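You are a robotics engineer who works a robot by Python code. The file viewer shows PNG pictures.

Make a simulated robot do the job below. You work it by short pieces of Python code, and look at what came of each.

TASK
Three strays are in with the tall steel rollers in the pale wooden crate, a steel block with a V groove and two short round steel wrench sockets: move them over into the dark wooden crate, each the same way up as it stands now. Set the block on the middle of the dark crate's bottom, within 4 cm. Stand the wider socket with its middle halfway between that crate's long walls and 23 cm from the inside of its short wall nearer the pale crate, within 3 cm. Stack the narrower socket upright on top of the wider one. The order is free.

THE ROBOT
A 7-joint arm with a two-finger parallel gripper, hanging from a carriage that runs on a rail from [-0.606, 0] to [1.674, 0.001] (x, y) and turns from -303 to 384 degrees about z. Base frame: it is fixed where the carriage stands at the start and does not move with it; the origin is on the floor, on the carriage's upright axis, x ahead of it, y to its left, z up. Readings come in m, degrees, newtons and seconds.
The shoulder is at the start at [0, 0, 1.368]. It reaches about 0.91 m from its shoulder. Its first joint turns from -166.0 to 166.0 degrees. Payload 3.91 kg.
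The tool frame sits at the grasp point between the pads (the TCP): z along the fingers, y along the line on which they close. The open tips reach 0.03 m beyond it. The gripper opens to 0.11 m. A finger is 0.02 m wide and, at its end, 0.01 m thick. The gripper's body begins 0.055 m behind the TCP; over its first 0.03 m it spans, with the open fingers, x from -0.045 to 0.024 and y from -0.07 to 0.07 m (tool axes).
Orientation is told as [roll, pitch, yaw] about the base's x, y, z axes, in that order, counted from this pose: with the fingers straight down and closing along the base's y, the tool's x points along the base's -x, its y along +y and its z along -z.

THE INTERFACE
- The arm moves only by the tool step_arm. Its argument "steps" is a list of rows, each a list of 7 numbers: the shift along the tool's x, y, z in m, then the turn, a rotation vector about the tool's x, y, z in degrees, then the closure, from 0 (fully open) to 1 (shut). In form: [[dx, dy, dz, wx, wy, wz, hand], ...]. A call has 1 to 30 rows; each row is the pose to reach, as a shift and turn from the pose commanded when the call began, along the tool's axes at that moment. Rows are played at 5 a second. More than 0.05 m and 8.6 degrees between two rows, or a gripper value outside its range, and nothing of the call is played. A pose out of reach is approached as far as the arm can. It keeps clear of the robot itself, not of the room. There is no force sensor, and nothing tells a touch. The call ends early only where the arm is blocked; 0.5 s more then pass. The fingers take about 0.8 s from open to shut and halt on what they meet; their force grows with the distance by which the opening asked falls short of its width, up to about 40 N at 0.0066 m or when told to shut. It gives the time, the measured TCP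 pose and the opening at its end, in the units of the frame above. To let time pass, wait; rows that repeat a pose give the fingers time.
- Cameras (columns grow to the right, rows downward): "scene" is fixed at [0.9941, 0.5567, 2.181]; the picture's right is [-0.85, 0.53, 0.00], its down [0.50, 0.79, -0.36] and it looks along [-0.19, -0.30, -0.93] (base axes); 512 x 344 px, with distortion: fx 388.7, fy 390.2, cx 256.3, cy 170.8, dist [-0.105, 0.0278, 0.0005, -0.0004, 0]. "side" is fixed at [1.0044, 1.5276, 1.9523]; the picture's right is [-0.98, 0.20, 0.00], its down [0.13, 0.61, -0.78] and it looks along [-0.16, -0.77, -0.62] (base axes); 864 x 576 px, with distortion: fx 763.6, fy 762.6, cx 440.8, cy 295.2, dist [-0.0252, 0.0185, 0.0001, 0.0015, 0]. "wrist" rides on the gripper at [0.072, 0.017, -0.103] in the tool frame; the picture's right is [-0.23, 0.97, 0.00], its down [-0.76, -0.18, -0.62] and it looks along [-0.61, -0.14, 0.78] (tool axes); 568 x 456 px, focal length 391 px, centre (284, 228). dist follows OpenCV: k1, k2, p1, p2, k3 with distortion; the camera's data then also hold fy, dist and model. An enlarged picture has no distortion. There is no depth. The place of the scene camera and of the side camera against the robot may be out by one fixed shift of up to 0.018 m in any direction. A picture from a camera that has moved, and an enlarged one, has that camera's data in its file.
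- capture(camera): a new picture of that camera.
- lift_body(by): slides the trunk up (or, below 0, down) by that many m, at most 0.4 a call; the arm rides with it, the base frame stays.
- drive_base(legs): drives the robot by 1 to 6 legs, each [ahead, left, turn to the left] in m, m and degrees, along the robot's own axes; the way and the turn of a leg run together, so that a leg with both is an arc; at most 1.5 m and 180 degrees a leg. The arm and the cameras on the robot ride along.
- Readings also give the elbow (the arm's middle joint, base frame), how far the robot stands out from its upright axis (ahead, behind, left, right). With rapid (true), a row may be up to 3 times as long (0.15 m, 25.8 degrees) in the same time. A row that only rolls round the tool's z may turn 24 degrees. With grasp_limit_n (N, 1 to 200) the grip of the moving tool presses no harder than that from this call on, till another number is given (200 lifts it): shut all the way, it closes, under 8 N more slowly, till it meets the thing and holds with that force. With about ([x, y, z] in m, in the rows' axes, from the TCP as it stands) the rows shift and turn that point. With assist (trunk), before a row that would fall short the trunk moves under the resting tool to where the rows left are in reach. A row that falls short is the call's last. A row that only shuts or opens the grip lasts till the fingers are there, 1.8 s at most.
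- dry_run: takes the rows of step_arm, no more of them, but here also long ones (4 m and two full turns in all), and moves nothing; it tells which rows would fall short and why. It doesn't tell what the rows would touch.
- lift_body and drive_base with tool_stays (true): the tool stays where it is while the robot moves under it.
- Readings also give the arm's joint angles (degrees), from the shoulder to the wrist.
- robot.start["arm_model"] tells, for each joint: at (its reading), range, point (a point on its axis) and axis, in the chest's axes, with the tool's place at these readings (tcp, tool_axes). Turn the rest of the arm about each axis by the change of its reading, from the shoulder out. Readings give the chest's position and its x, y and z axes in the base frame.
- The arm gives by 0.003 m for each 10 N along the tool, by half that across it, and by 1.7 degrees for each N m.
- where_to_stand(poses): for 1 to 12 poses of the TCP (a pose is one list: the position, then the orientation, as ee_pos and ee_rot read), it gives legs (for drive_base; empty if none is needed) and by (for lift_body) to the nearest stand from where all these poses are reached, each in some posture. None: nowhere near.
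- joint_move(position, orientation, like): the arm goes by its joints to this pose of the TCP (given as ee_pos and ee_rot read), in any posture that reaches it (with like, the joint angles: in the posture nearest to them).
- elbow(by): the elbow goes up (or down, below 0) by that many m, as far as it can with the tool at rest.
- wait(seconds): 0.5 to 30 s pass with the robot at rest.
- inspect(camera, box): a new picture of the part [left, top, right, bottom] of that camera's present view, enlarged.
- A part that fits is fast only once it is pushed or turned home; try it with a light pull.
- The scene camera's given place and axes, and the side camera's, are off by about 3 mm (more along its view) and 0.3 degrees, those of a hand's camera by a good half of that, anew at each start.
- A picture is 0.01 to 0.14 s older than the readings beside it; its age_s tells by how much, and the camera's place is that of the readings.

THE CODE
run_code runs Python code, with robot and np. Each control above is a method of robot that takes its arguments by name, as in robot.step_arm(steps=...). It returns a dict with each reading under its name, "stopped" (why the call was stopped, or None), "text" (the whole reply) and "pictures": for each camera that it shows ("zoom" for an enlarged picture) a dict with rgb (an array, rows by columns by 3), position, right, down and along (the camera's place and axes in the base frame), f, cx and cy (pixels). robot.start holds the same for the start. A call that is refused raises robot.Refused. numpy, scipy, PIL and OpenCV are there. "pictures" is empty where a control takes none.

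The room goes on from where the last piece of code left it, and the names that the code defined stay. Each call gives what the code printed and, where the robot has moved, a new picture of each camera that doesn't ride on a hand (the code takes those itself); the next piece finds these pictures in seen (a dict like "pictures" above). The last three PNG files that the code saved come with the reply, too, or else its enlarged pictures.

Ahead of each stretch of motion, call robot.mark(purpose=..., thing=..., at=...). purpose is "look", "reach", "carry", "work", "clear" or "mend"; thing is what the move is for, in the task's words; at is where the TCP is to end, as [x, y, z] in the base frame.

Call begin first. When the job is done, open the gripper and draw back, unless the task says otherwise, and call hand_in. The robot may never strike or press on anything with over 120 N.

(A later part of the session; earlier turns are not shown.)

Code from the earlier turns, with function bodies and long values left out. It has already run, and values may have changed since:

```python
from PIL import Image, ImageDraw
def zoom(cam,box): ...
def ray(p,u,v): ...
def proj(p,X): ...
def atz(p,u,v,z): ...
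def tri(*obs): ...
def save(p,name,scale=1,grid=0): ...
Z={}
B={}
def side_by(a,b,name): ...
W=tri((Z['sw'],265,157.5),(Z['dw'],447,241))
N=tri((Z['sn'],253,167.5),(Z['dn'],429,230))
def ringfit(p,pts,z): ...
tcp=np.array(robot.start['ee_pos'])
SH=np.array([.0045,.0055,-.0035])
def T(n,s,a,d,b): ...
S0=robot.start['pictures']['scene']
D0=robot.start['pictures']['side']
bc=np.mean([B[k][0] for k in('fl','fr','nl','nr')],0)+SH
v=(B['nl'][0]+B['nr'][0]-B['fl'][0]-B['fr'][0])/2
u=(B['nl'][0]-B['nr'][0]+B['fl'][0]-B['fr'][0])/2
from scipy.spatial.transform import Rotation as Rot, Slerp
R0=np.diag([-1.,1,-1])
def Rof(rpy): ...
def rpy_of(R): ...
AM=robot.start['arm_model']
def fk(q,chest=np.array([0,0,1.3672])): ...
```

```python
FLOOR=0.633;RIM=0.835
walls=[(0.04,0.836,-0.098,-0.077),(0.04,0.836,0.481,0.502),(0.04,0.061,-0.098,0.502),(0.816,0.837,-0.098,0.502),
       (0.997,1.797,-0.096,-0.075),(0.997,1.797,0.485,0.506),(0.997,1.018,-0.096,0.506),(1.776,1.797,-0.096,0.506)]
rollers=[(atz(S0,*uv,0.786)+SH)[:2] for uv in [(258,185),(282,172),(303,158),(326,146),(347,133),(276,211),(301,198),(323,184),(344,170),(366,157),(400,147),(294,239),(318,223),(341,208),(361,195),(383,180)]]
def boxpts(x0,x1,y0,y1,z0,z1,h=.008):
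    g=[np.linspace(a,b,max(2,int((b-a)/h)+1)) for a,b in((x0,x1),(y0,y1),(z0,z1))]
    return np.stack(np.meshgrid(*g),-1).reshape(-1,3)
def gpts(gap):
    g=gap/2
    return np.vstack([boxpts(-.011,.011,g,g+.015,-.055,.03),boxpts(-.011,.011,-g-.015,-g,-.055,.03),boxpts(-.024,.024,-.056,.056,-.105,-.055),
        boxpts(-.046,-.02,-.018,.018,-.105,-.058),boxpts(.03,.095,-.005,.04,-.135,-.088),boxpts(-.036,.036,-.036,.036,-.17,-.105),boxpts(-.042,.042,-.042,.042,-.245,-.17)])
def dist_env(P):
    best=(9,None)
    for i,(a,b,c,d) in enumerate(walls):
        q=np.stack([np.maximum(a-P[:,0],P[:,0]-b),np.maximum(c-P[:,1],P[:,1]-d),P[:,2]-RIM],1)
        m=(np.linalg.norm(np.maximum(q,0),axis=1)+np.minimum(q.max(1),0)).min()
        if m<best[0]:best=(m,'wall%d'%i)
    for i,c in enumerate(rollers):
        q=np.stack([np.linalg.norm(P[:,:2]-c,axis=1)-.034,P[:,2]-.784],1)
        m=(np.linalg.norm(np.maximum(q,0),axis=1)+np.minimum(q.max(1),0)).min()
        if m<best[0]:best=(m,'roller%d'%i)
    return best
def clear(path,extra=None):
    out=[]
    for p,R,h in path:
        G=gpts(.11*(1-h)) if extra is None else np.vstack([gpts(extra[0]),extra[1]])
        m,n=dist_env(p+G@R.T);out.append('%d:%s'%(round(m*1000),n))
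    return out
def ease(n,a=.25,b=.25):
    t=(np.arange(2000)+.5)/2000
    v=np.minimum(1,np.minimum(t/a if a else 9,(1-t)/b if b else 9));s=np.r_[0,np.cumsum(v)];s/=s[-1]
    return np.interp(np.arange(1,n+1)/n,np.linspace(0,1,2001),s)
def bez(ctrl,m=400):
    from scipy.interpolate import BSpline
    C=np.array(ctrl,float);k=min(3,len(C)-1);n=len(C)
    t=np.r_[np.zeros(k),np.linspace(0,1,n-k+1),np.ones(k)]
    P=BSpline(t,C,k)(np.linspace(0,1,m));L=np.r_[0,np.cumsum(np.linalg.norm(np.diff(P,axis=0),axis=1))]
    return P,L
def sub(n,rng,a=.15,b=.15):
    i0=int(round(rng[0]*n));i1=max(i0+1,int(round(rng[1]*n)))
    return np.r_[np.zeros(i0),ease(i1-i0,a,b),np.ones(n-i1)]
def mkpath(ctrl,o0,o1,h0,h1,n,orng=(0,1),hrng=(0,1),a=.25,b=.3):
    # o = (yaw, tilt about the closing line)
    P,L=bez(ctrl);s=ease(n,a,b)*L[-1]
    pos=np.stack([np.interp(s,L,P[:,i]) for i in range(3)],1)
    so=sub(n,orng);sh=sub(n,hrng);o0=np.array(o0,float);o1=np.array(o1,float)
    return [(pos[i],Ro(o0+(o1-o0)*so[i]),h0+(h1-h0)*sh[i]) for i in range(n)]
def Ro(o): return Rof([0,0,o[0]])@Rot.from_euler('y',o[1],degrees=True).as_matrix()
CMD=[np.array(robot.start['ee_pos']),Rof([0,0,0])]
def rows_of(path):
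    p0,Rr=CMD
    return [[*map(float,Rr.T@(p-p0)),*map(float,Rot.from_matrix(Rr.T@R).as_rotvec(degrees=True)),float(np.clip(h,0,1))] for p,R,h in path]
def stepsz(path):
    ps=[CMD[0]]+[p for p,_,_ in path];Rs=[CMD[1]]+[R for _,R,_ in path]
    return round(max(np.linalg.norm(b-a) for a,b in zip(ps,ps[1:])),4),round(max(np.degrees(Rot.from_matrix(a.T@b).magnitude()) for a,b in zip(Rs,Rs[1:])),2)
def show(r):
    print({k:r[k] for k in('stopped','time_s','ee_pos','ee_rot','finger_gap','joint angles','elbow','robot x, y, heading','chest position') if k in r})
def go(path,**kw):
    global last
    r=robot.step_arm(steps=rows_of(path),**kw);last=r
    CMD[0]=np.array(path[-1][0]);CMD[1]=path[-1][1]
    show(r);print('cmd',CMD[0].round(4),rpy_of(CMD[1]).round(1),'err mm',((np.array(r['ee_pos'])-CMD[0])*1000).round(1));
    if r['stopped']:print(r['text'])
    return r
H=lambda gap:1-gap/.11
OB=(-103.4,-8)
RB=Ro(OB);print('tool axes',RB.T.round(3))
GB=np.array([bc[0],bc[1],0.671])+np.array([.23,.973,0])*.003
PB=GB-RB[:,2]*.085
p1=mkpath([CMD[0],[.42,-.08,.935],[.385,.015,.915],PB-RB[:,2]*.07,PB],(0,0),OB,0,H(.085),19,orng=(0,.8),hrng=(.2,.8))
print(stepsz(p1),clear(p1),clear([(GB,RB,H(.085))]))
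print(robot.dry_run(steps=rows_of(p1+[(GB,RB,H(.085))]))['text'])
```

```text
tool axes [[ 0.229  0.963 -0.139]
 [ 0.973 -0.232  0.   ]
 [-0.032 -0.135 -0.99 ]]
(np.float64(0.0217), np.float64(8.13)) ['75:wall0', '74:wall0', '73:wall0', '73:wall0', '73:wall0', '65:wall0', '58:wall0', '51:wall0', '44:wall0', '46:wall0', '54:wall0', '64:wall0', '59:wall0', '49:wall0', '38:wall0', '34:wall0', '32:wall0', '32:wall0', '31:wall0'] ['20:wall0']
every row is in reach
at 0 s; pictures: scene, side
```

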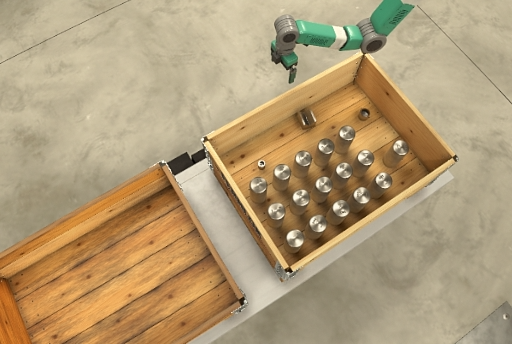

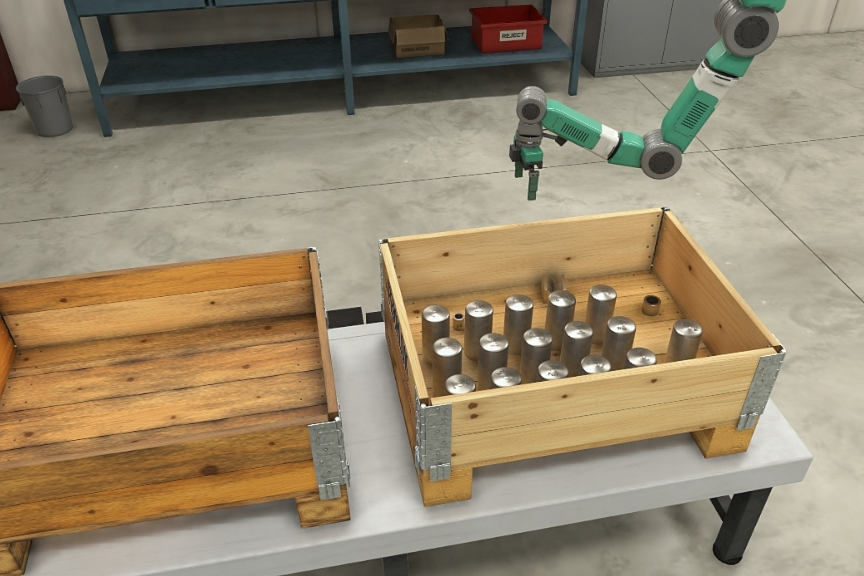

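```python
robot.mark(purpose='reach',thing='steel block with a V groove',at=GB.round(4).tolist())
r=go(p1)
w=robot.capture(camera='wrist')['pictures']['wrist']
def overlay(p,pts,name,scale=2,lines=None):
    im=Image.fromarray(p['rgb']).resize((int(p['rgb'].shape[1]*scale),int(p['rgb'].shape[0]*scale)),Image.BICUBIC);d=ImageDraw.Draw(im)
    for u,v in (proj(p,np.array(pts))+.5)*scale: d.ellipse([u-2,v-2,u+2,v+2],fill=(255,0,0))
    im.save(name)
overlay(w,[B[k][0]+SH for k in B],'a.png')
```

```text
{'stopped': None, 'time_s': 4.3, 'ee_pos': [0.3755, -0.006, 0.7552], 'ee_rot': [-0.1, -8.1, -103.5], 'finger_gap': 0.0857, 'joint angles': [-2.4, 0.6, -0.9, 86.5, -7.7, -89.6, 107.1], 'elbow': [0.039, -0.0005, 1.0133], 'robot x, y, heading': [0.0026, 0.0006, 0.0], 'chest position': [-0.0002, 0.0001, 1.3672]}
cmd [ 0.3752 -0.0051  0.7552] [   0.    -8.  -103.4] err mm [ 0.3 -0.9  0. ]
at 4 s; pictures: scene, side, a.png
```

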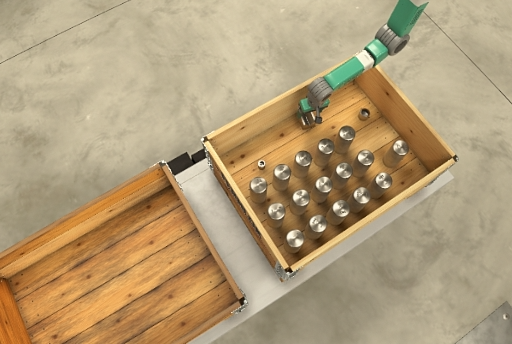

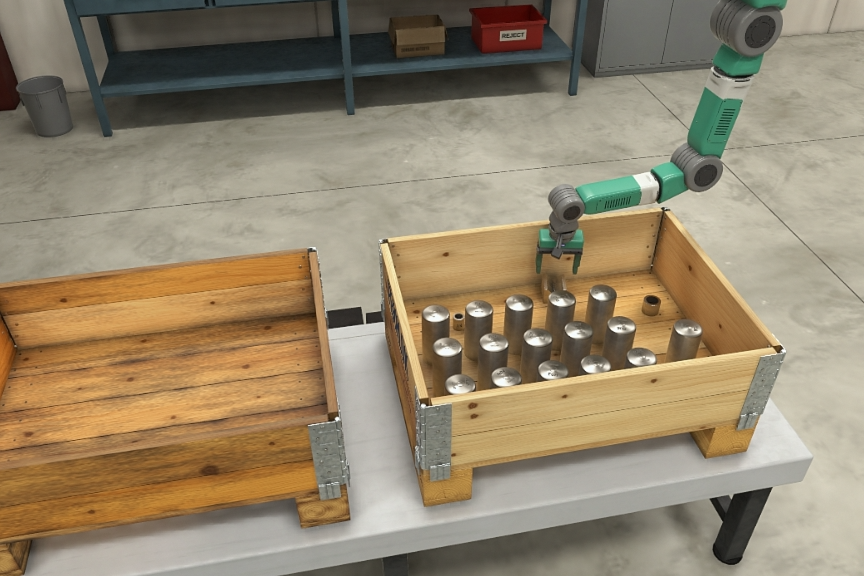

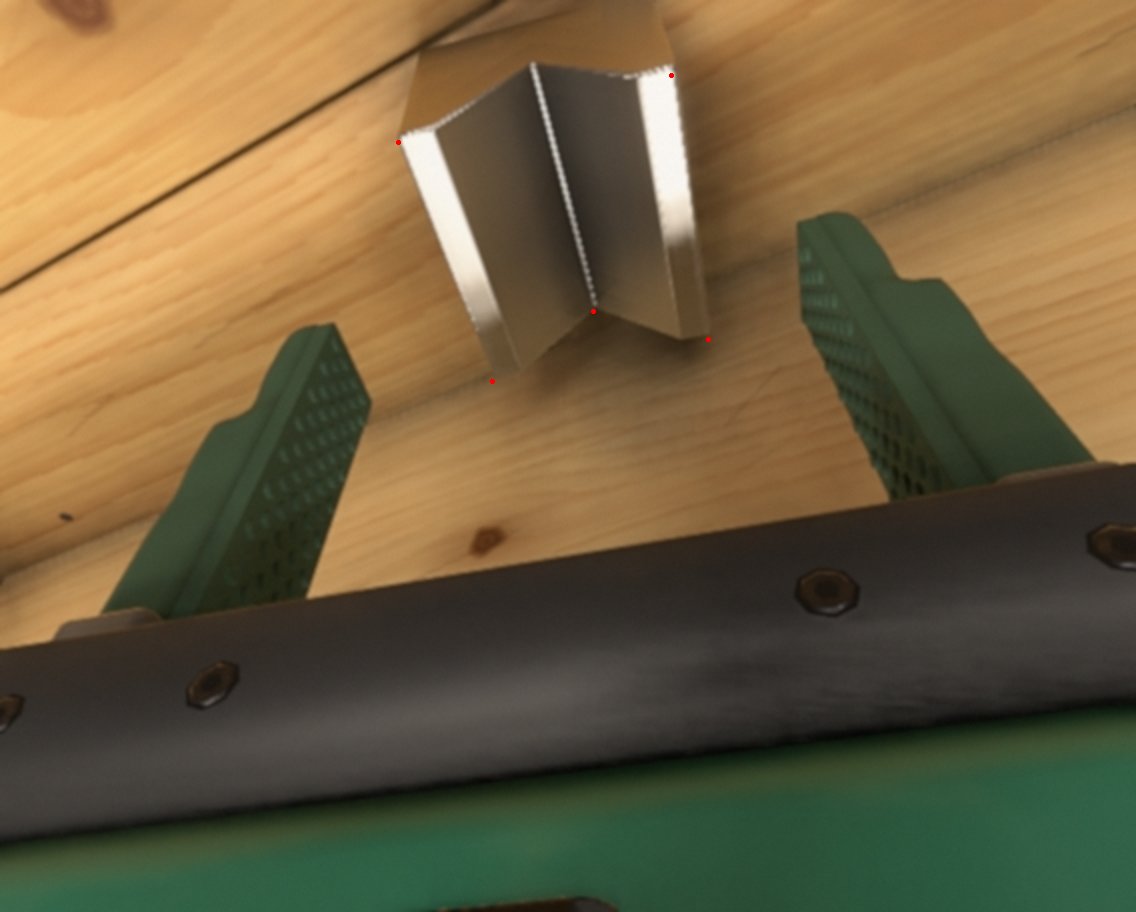

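```python
p2=mkpath([CMD[0],GB],OB,OB,H(.085),H(.085),6,a=.25,b=.5)+[(GB,RB,1.0)]
r=go(p2)
w=robot.capture(camera='wrist')['pictures']['wrist'];wB0=w;save(w,'a.png',1.5)
```

```text
{'stopped': None, 'time_s': 6.9, 'ee_pos': [0.3722, -0.0155, 0.6703], 'ee_rot': [-0.1, -8.1, -103.5], 'finger_gap': 0.0599, 'joint angles': [-1.7, 4.2, -0.1, 67.6, -8.1, -74.2, 107.6], 'elbow': [0.0646, 0.0, 1.0168], 'robot x, y, heading': [0.0026, 0.0006, 0.0], 'chest position': [-0.0002, 0.0001, 1.3672]}
cmd [ 0.3725 -0.0166  0.671 ] [   0.    -8.  -103.4] err mm [-0.3  1.1 -0.7]
at 7 s; pictures: scene, side, a.png
```

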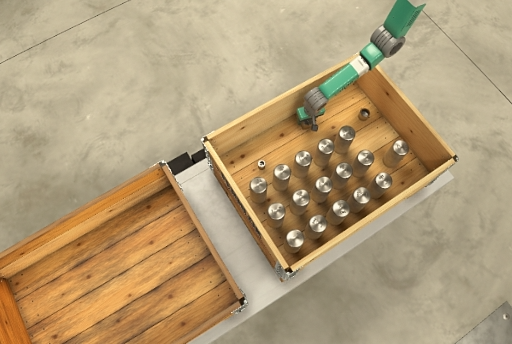

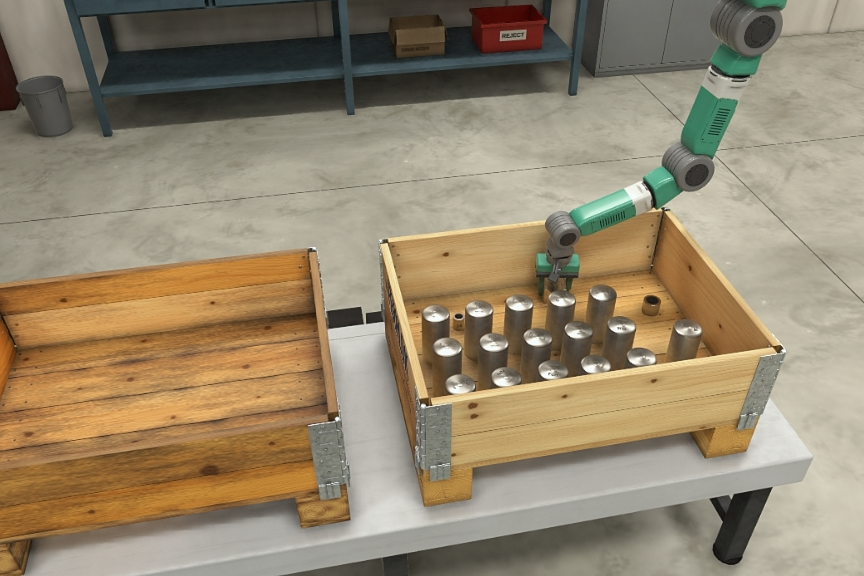

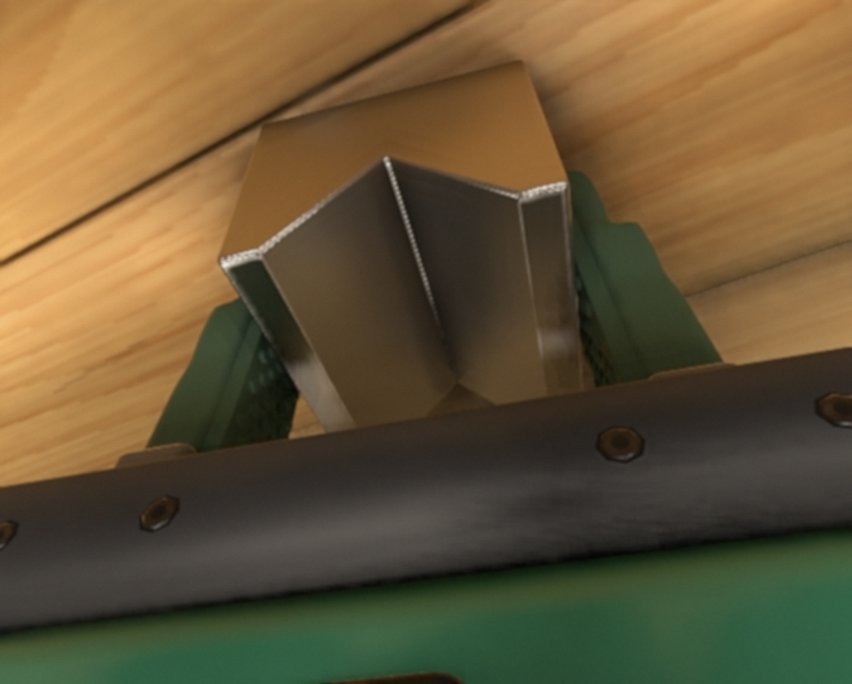

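```python
TB=np.array([1.397,0.205+.003,0.671])
robot.mark(purpose='carry',thing='steel block with a V groove',at=TB.tolist())
blk=(boxpts(-.04,.04,-.03,.03,-.017,.044))
L1=np.array([.41,.208,.925])
p3=mkpath([CMD[0],CMD[0]+[0,.005,.09],[.38,.02,.90],[.395,.11,.925],L1],OB,OB,1,1,14,a=.3,b=.3)
print(stepsz(p3),clear(p3,(.06,blk)))
t=robot.dry_run(steps=rows_of(p3))['text'];print(t)
if t.startswith('every row'):
    r=go(p3)
    w=robot.capture(camera='wrist')['pictures']['wrist'];save(w,'a.png',1.5)
```

```text
(np.float64(0.0409), np.float64(0.0)) ['9:wall0', '10:wall0', '12:wall0', '17:wall0', '25:wall0', '37:wall0', '55:wall0', '78:roller4', '80:roller3', '88:roller3', '91:roller3', '93:roller3', '94:roller8', '93:roller8']
every row is in reach
{'stopped': None, 'time_s': 10.9, 'ee_pos': [0.4112, 0.2089, 0.9244], 'ee_rot': [-0.2, -8.2, -103.5], 'finger_gap': 0.0001, 'joint angles': [-60.7, 22.0, 40.6, 92.8, -22.5, -113.4, 118.0], 'elbow': [0.0996, 0.1261, 1.0499], 'robot x, y, heading': [0.0026, 0.0006, 0.0], 'chest position': [-0.0002, 0.0002, 1.3677]}
cmd [0.41  0.208 0.925] [   0.    -8.  -103.4] err mm [ 1.2  0.9 -0.6]
at 11 s; pictures: scene, side, a.png
```

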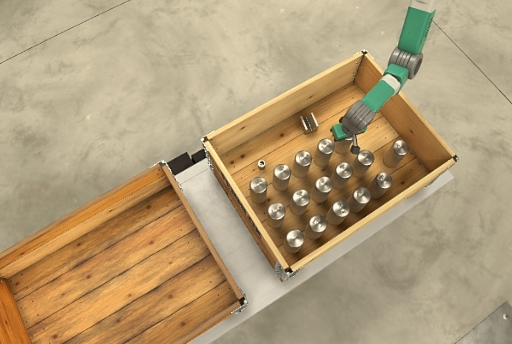

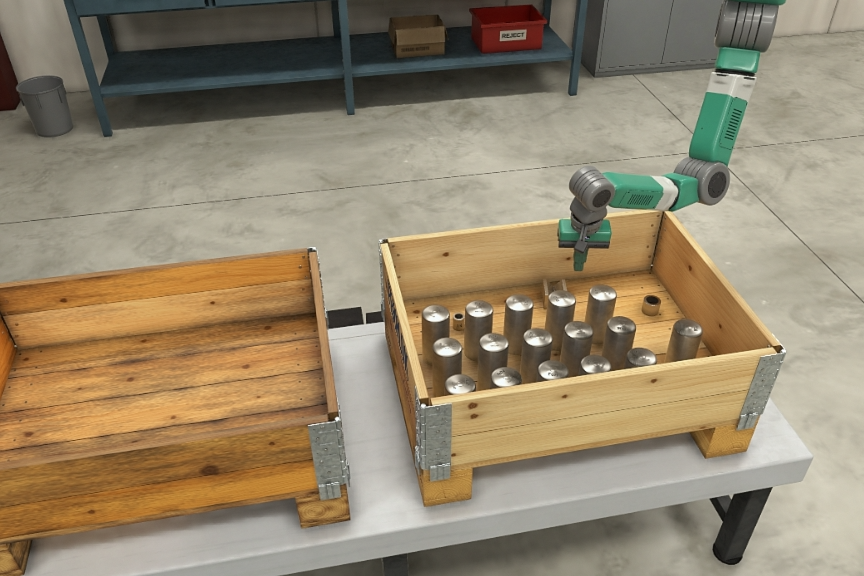

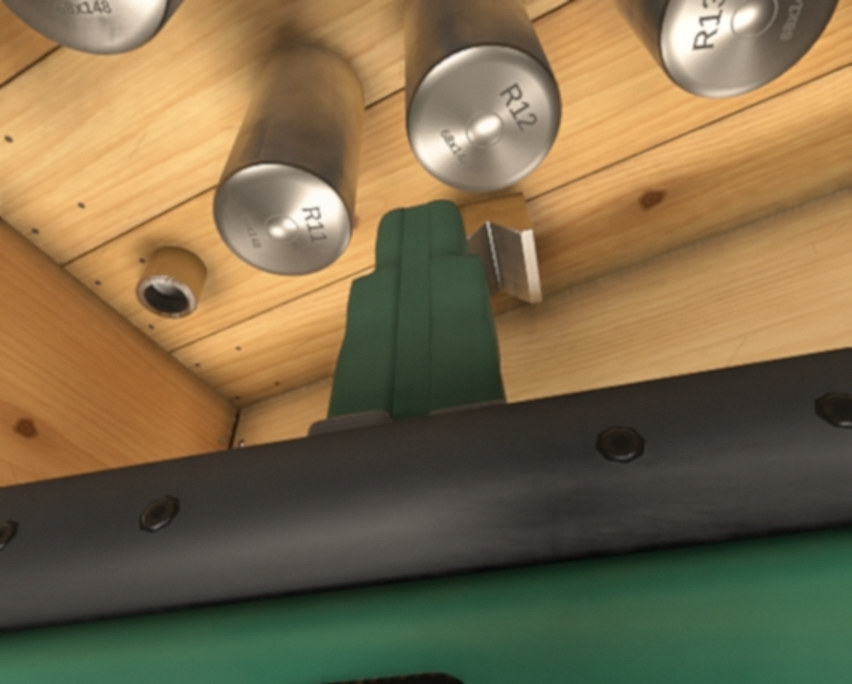

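```python
Z['sb2']=zoom('scene',[280,95,340,140])
Z['db2']=zoom('side',[510,255,610,322])
save(Z['sb2'],'a.png',2,50);save(Z['db2'],'b.png',1,50)
Z['wb2']=zoom('wrist',[270,100,410,212]);save(Z['wb2'],'c.png',1.5,50)
print(last['text'])
```

```text
time_s: 10.9
ee_pos: [0.4112, 0.2089, 0.9244]
ee_rot: [-0.2, -8.2, -103.5]
finger_gap: 0.0001
joint angles: [-60.7, 22.0, 40.6, 92.8, -22.5, -113.4, 118.0]
elbow: [0.0996, 0.1261, 1.0499]
joints allow a turn about the tool's z of: [80.0, -290.0]
trunk travel left (down, up): [-0.29, 0.29]
robot x, y, heading: [0.0026, 0.0006, 0.0]
stands out: [0.475, 0.096, 0.317, 0.096]
chest position: [-0.0002, 0.0002, 1.3677]
chest axes: [[1.0, 0.0, 0.0], [0.0, 1.0, 0.0001], [0.0, -0.0001, 1.0]]
at 11 s; pictures: a.png, b.png, c.png
```

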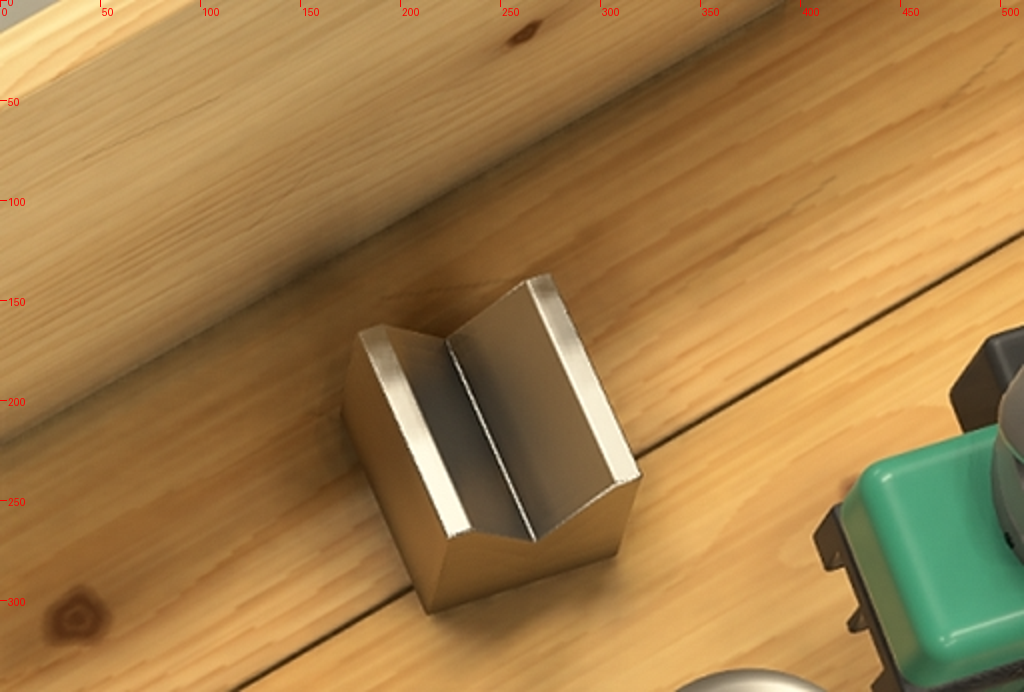

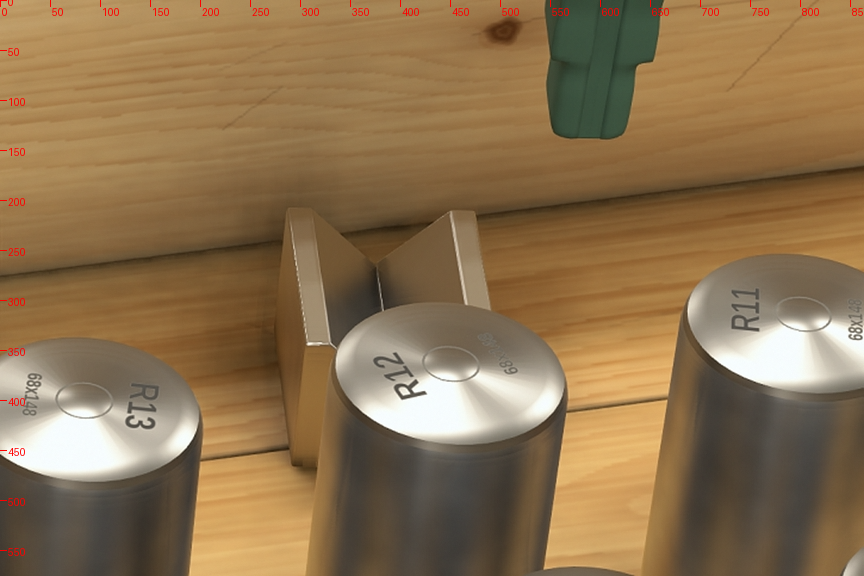

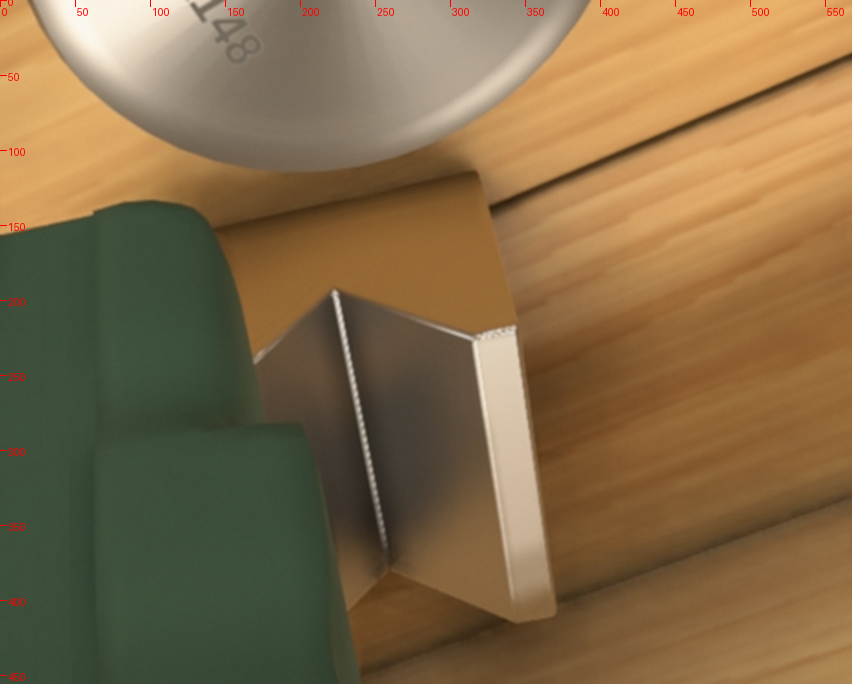

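```python
s,d=Z['sb2'],Z['db2']
B2={}
for n,a,b in [('fl',(179,167),(288,208)),('fr',(275,137),(475,211)),('nl',(223.5,268.5),(305,346)),('nlb',(214,307),(292,466)),('vf',(223.5,170),(377,263))]:
    B2[n]=tri((s,*a),(d,*b)); print(n,B2[n],(B2[n][0]-B[n][0]).round(4))
B2['nr']=(atz(s,320,238,B2['nl'][0][2]),0);print(B2['nr'][0]-B['nr'][0])
bc2=np.mean([B2[k][0] for k in('fl','fr','nl','nr')],0)+SH;print('block',bc2,bc2-bc)
v=(B2['nl'][0]+B2['nr'][0]-B2['fl'][0]-B2['fr'][0])/2;u=(B2['nl'][0]-B2['nr'][0]+B2['fl'][0]-B2['fr'][0])/2
print(np.linalg.norm(v),np.degrees(np.arctan2(v[1],v[0])),np.linalg.norm(u),np.degrees(np.arctan2(u[1],u[0])))
for p,_,_ in p3: print((p-GB).round(4))
# width from the wrist picture at the grasp
for z in(0.681,0.682,0.683):
    a=atz(wB0,221/1.5,263/1.5,z);b=atz(wB0,568/1.5,184/1.5,z);print(a.round(4),b.round(4),np.linalg.norm(a-b))
for z in(0.633,0.635):
    a=atz(wB0,262/1.5,126/1.5,z);b=atz(wB0,522/1.5,61/1.5,z);print(a.round(4),b.round(4),np.linalg.norm(a-b))
```

```text
fl (array([ 0.3944, -0.0404,  0.6865]), [0.0002, 0.0002]) [0.006  0.0248 0.0002]
fr (array([ 0.3364, -0.0274,  0.6859]), [0.0003, 0.0003]) [0.0059 0.024  0.0001]
nl (array([0.4094, 0.0258, 0.6845]), [0.0002, 0.0002]) [ 0.0056  0.0244 -0.0004]
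nlb (array([0.4096, 0.0264, 0.6367]), [0.0002, 0.0002]) [0.0055 0.0244 0.0001]
vf (array([ 0.3649, -0.0338,  0.6646]), [0.0002, 0.0002]) [0.0057 0.0245 0.0007]
[ 0.00533048  0.02370687 -0.0003    ]
block [0.37750762 0.00472672 0.68185   ] [ 0.00570762  0.02422672 -0.0001    ]
0.0679993439238 77.06617057076116 0.059241546831282146 -12.729318380355576
[0.     0.0003 0.0049]
[0.0001 0.0013 0.0194]
[0.0003 0.0035 0.0437]
[0.001  0.0079 0.0775]
[0.0025 0.0158 0.1173]
[0.0049 0.0278 0.1563]
[0.0084 0.0458 0.1928]
[0.0133 0.0728 0.2228]
[0.0193 0.1085 0.2414]
[0.0256 0.1478 0.2499]
[0.0308 0.1813 0.253 ]
[0.0346 0.2053 0.2538]
[0.0368 0.2198 0.254 ]
[0.0375 0.2246 0.254 ]
[0.3504 0.0213 0.681 ] [0.4088 0.0083 0.681 ] 0.05983724287863822
[0.3511 0.0219 0.682 ] [0.4088 0.009  0.682 ] 0.059101237431176484
[0.3518 0.0224 0.683 ] [0.4088 0.0097 0.683 ] 0.05836523198371474
[0.3506 0.0226 0.633 ] [0.4086 0.0089 0.633 ] 0.05959322201881547
[0.3515 0.0233 0.635 ] [0.4086 0.0098 0.635 ] 0.058671439775678326
at 11 s; pictures: none, as the robot has not moved
```

```python
OB2=(-102.9,0);RB2=Ro(OB2)
GB2=np.array([0.3776,0.005,0.6675])
robot.mark(purpose='mend',thing='steel block with a V groove',at=GB2.tolist())
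p4=mkpath([CMD[0],[.39,.09,.91],[.378,.008,.87],GB2+[0,0,.12],GB2],OB,OB2,1,H(.085),16,orng=(0,.6),hrng=(0,.45),a=.2,b=.45)
print(stepsz(p4),clear(p4))
p4=p4+[(GB2,RB2,1.0)]*3
t=robot.dry_run(steps=rows_of(p4))['text'];print(t)
if t.startswith('every row'):
    r=go(p4,grasp_limit_n=200)
    wB1=robot.capture(camera='wrist')['pictures']['wrist'];save(wB1,'a.png',1.5)
    save(zoom('side',[505,240,615,313]),'b.png')
```

```text
(np.float64(0.0365), np.float64(0.94)) ['109:roller3', '107:roller3', '103:roller3', '96:roller3', '91:roller4', '90:roller4', '81:wall0', '66:wall0', '39:wall0', '34:wall0', '33:wall0', '33:wall0', '33:wall0', '33:wall0', '32:wall0', '32:wall0']
every row is in reach
{'stopped': None, 'time_s': 15.3, 'ee_pos': [0.3769, 0.0048, 0.6673], 'ee_rot': [0.0, -0.2, -102.9], 'finger_gap': 0.0598, 'joint angles': [-50.8, 6.6, 57.7, 67.9, -6.1, -71.5, 98.1], 'elbow': [0.0628, 0.0266, 1.0162], 'robot x, y, heading': [0.0026, 0.0006, 0.0], 'chest position': [-0.0002, 0.0001, 1.3674]}
cmd [0.3776 0.005  0.6675] [   0.     0.  -102.9] err mm [-0.7 -0.2 -0.2]
at 15 s; pictures: scene, side, a.png, b.png
```

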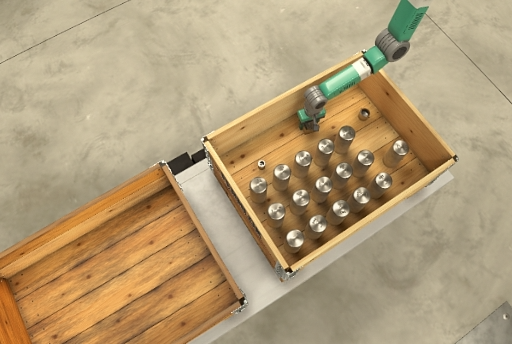

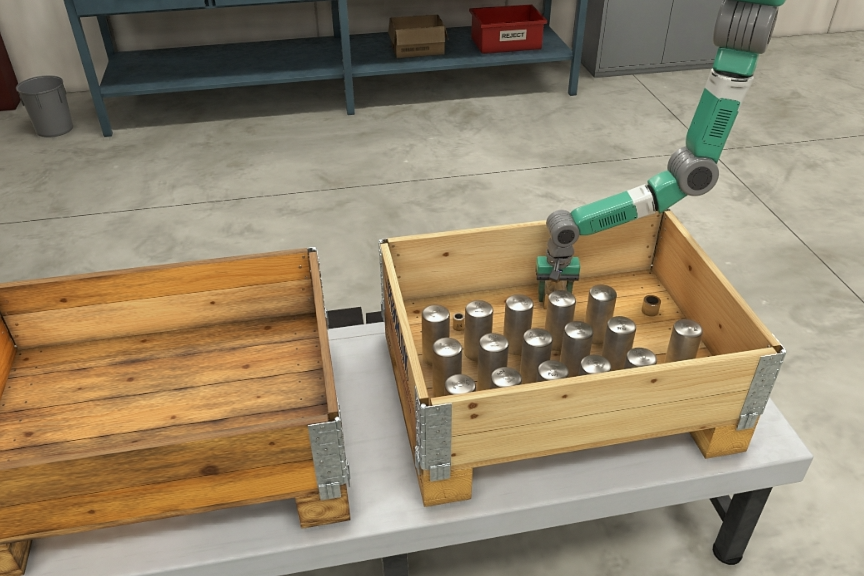

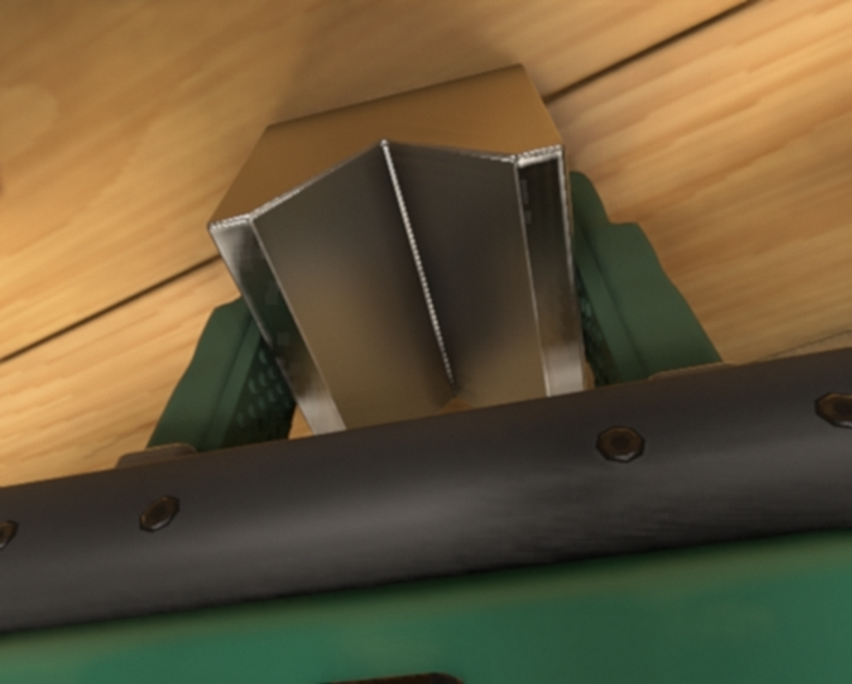

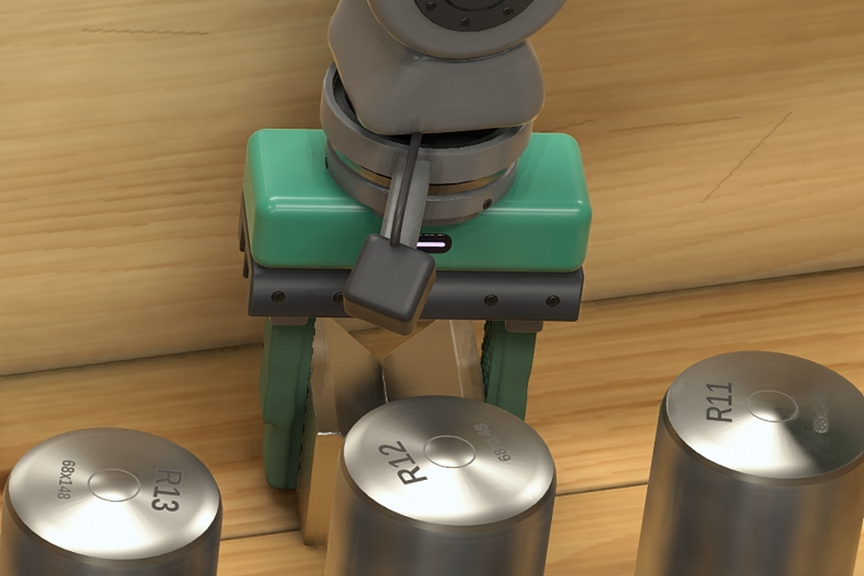

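```python
def wz(): return zoom('wrist',[120,20,420,260])
za=wz()
robot.mark(purpose='carry',thing='steel block with a V groove',at=[1.397,0.205,0.6675])
r=go(mkpath([CMD[0],GB2+[0,0,.015]],OB2,OB2,1,1,5,a=.4,b=.4))
zb=wz()
def pair(a,b,name,sc=1.3):
    im=np.hstack([a['rgb'],b['rgb']]);save(im,name,sc,50)
pair(za,zb,'a.png')
```

```text
{'stopped': None, 'time_s': 17.3, 'ee_pos': [0.3784, 0.0039, 0.682], 'ee_rot': [0.0, -0.2, -102.9], 'finger_gap': 0.0598, 'joint angles': [-51.9, 5.4, 57.0, 71.5, -4.9, -74.4, 99.3], 'elbow': [0.0563, 0.0216, 1.0145], 'robot x, y, heading': [0.0026, 0.0006, 0.0], 'chest position': [-0.0005, 0.0001, 1.3674]}
cmd [0.3776 0.005  0.6825] [   0.     0.  -102.9] err mm [ 0.8 -1.1 -0.5]
at 17 s; pictures: scene, side, a.png
```

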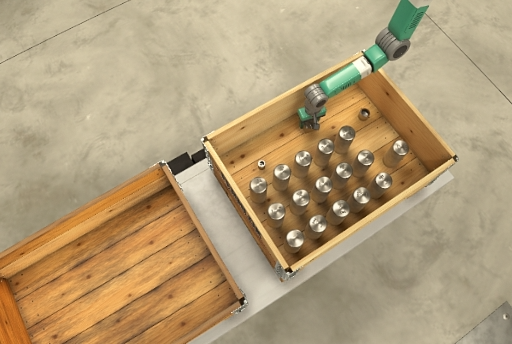

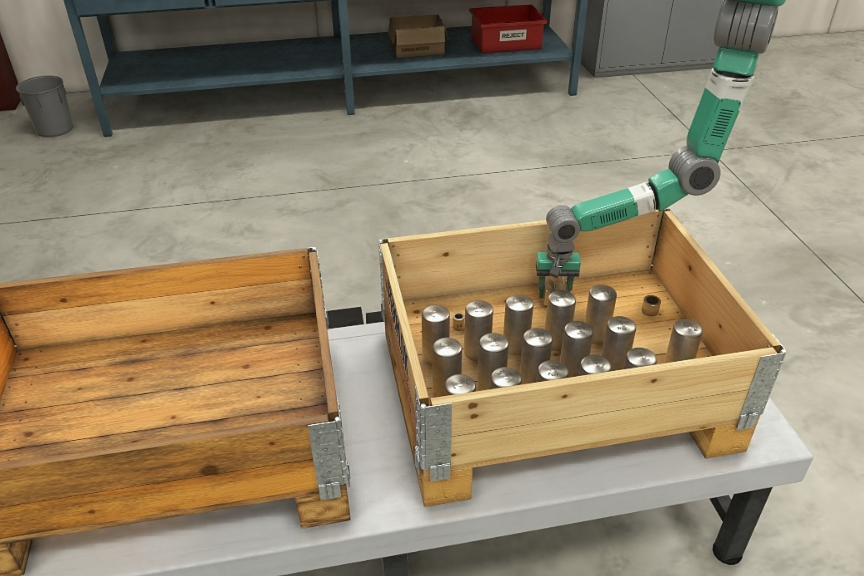

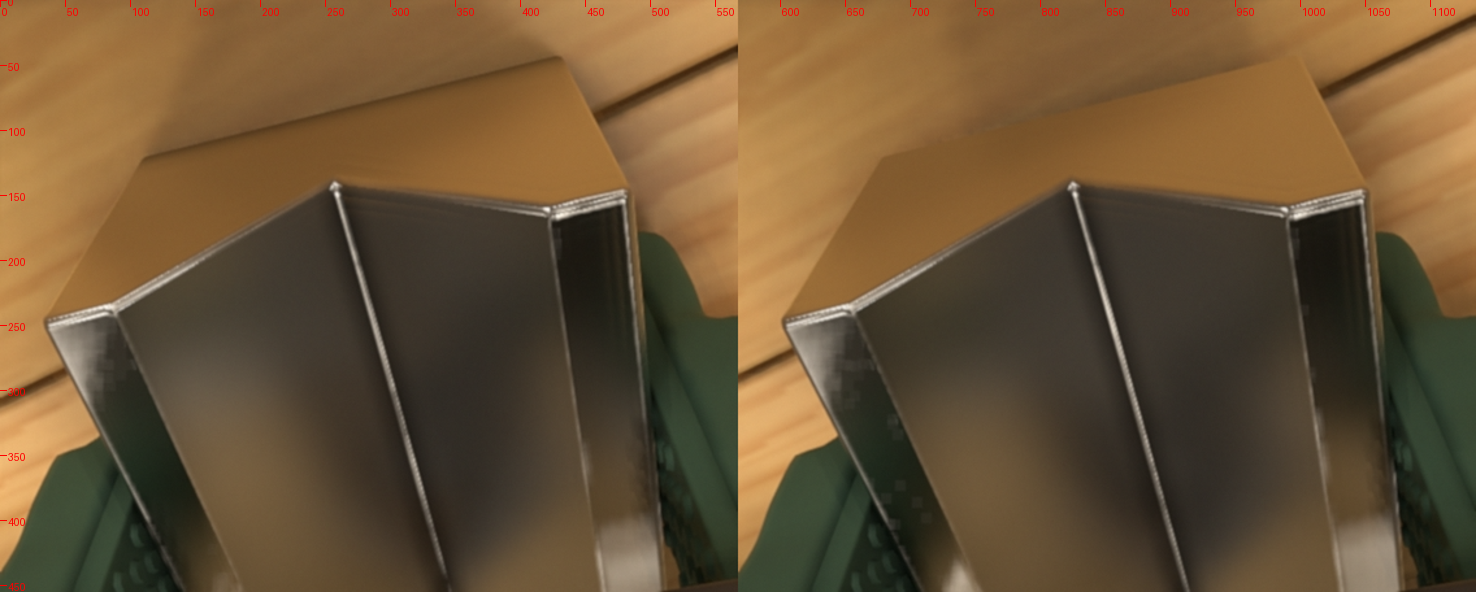

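```python
r=go(mkpath([CMD[0],CMD[0]+[0.003,0,.04],[.39,.005,.765]],OB2,OB2,1,1,8,a=.35,b=.35))
zc=wz();pair(za,zc,'a.png')
```

```text
{'stopped': None, 'time_s': 19.2, 'ee_pos': [0.3908, 0.0041, 0.7657], 'ee_rot': [0.0, -0.2, -102.9], 'finger_gap': 0.0598, 'joint angles': [-53.1, 2.7, 54.6, 87.5, -2.4, -89.0, 101.5], 'elbow': [0.0491, 0.0117, 1.0157], 'robot x, y, heading': [0.0026, 0.0006, 0.0], 'chest position': [-0.0, 0.0006, 1.3676]}
cmd [0.39  0.005 0.765] [   0.     0.  -102.9] err mm [ 0.8 -0.9  0.7]
at 19 s; pictures: scene, side, a.png
```

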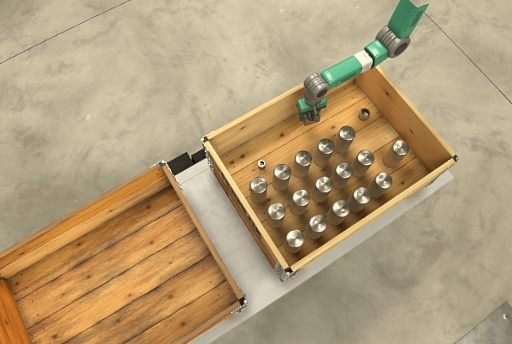

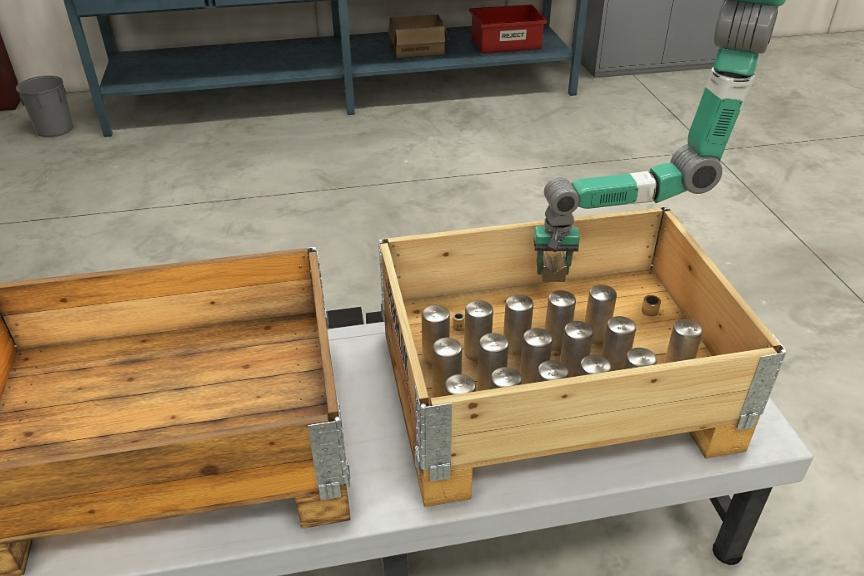

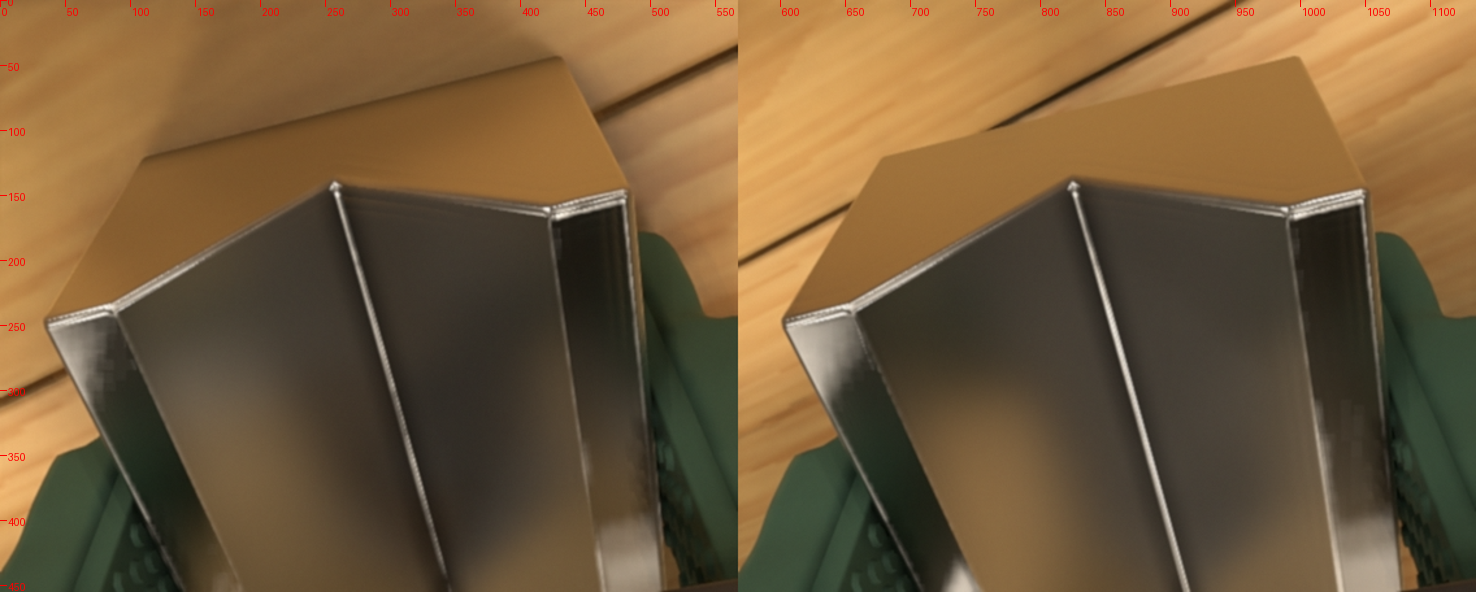

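```python
p5=mkpath([CMD[0],[.40,.005,.83],[.43,.005,.89],[.46,.005,.912]],OB2,OB2,1,1,14,a=.2,b=.25)
print(stepsz(p5));t=robot.dry_run(steps=rows_of(p5))['text'];print(t)
if t.startswith('every row'):
    r=go(p5)
    zc=wz();pair(za,zc,'a.png')
```

```text
(np.float64(0.0153), np.float64(0.0))
every row is in reach
{'stopped': None, 'time_s': 22.5, 'ee_pos': [0.4609, 0.0041, 0.911], 'ee_rot': [0.0, -0.2, -102.9], 'finger_gap': 0.0598, 'joint angles': [-41.7, 21.1, 52.4, 95.4, -17.7, -107.9, 88.6], 'elbow': [0.1301, 0.0759, 1.0423], 'robot x, y, heading': [0.0026, 0.0006, 0.0], 'chest position': [-0.0, 0.0006, 1.3672]}
cmd [0.46  0.005 0.912] [   0.     0.  -102.9] err mm [ 0.9 -0.9 -1. ]
at 23 s; pictures: scene, side, a.png
```

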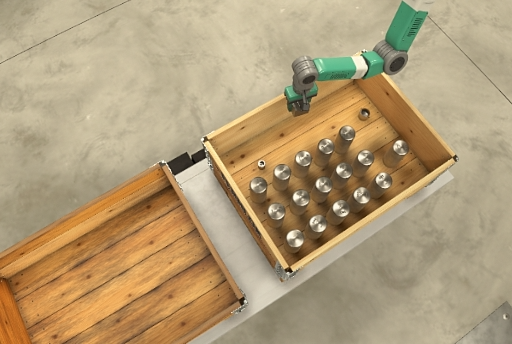

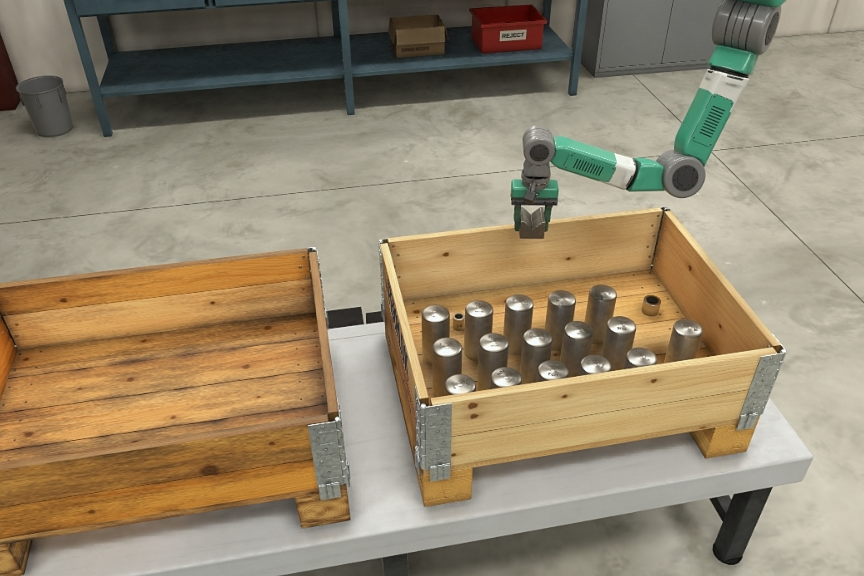

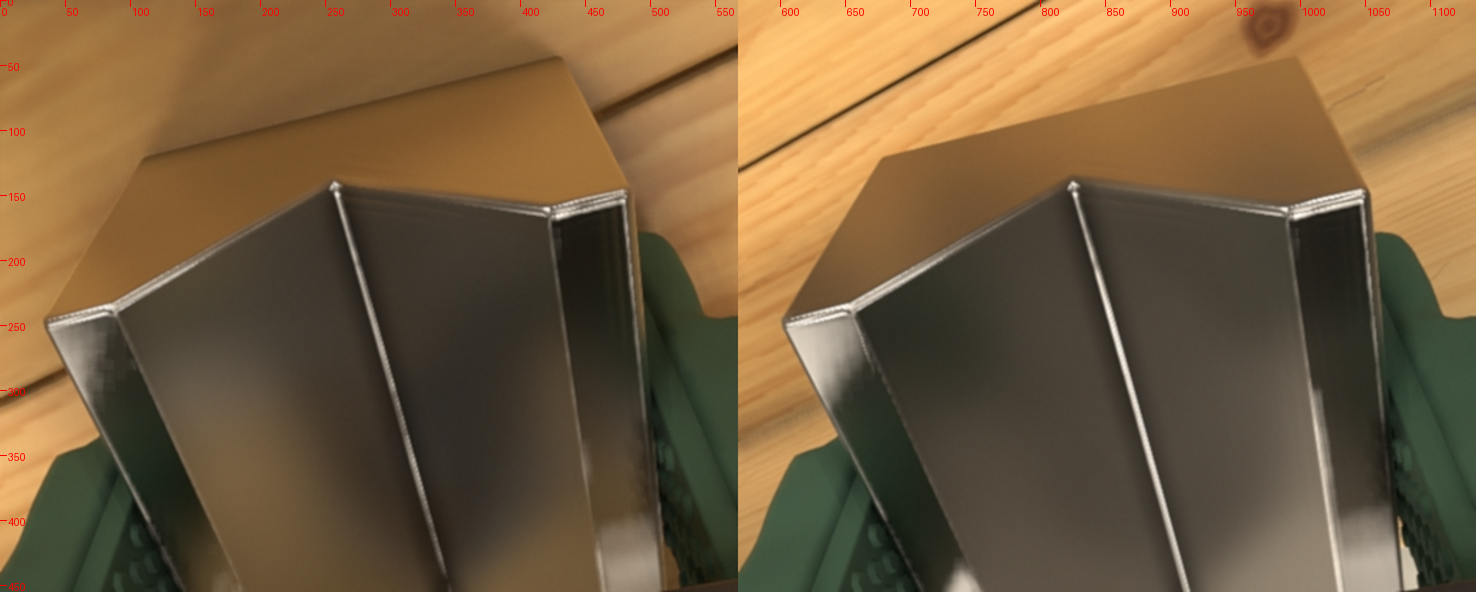

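```python
def drive(dx):
    global last
    c0=np.array(last['ee_pos'])
    r=robot.drive_base(legs=[[dx,0,0]]);last=r;show(r)
    if r['stopped']:print(r['text'])
    return r
c_before=np.array(last['chest position']);e_before=np.array(last['ee_pos'])
r=drive(1.0)
print(r['text'])
zc=wz();pair(za,zc,'a.png')
```

```text
{'stopped': None, 'time_s': 27.9, 'ee_pos': [1.4687, 0.0124, 0.9103], 'ee_rot': [0.0, -0.1, -102.0], 'finger_gap': 0.0598, 'joint angles': [-41.8, 21.1, 52.4, 95.5, -17.6, -107.9, 88.6], 'elbow': [1.136, 0.0795, 1.0433], 'robot x, y, heading': [1.0104, -0.0002, 1.2], 'chest position': [1.0069, 0.0008, 1.3678]}
time_s: 27.9
ee_pos: [1.4687, 0.0124, 0.9103]
ee_rot: [0.0, -0.1, -102.0]
finger_gap: 0.0598
joint angles: [-41.8, 21.1, 52.4, 95.5, -17.6, -107.9, 88.6]
elbow: [1.136, 0.0795, 1.0433]
trunk travel left (down, up): [-0.29, 0.29]
robot x, y, heading: [1.0104, -0.0002, 1.2]
stands out: [0.521, 0.101, 0.144, 0.1]
chest position: [1.0069, 0.0008, 1.3678]
chest axes: [[0.9999, 0.0151, -0.0006], [-0.0151, 0.9999, 0.0], [0.0006, 0.0, 1.0]]
at 28 s; pictures: scene, side, a.png
```

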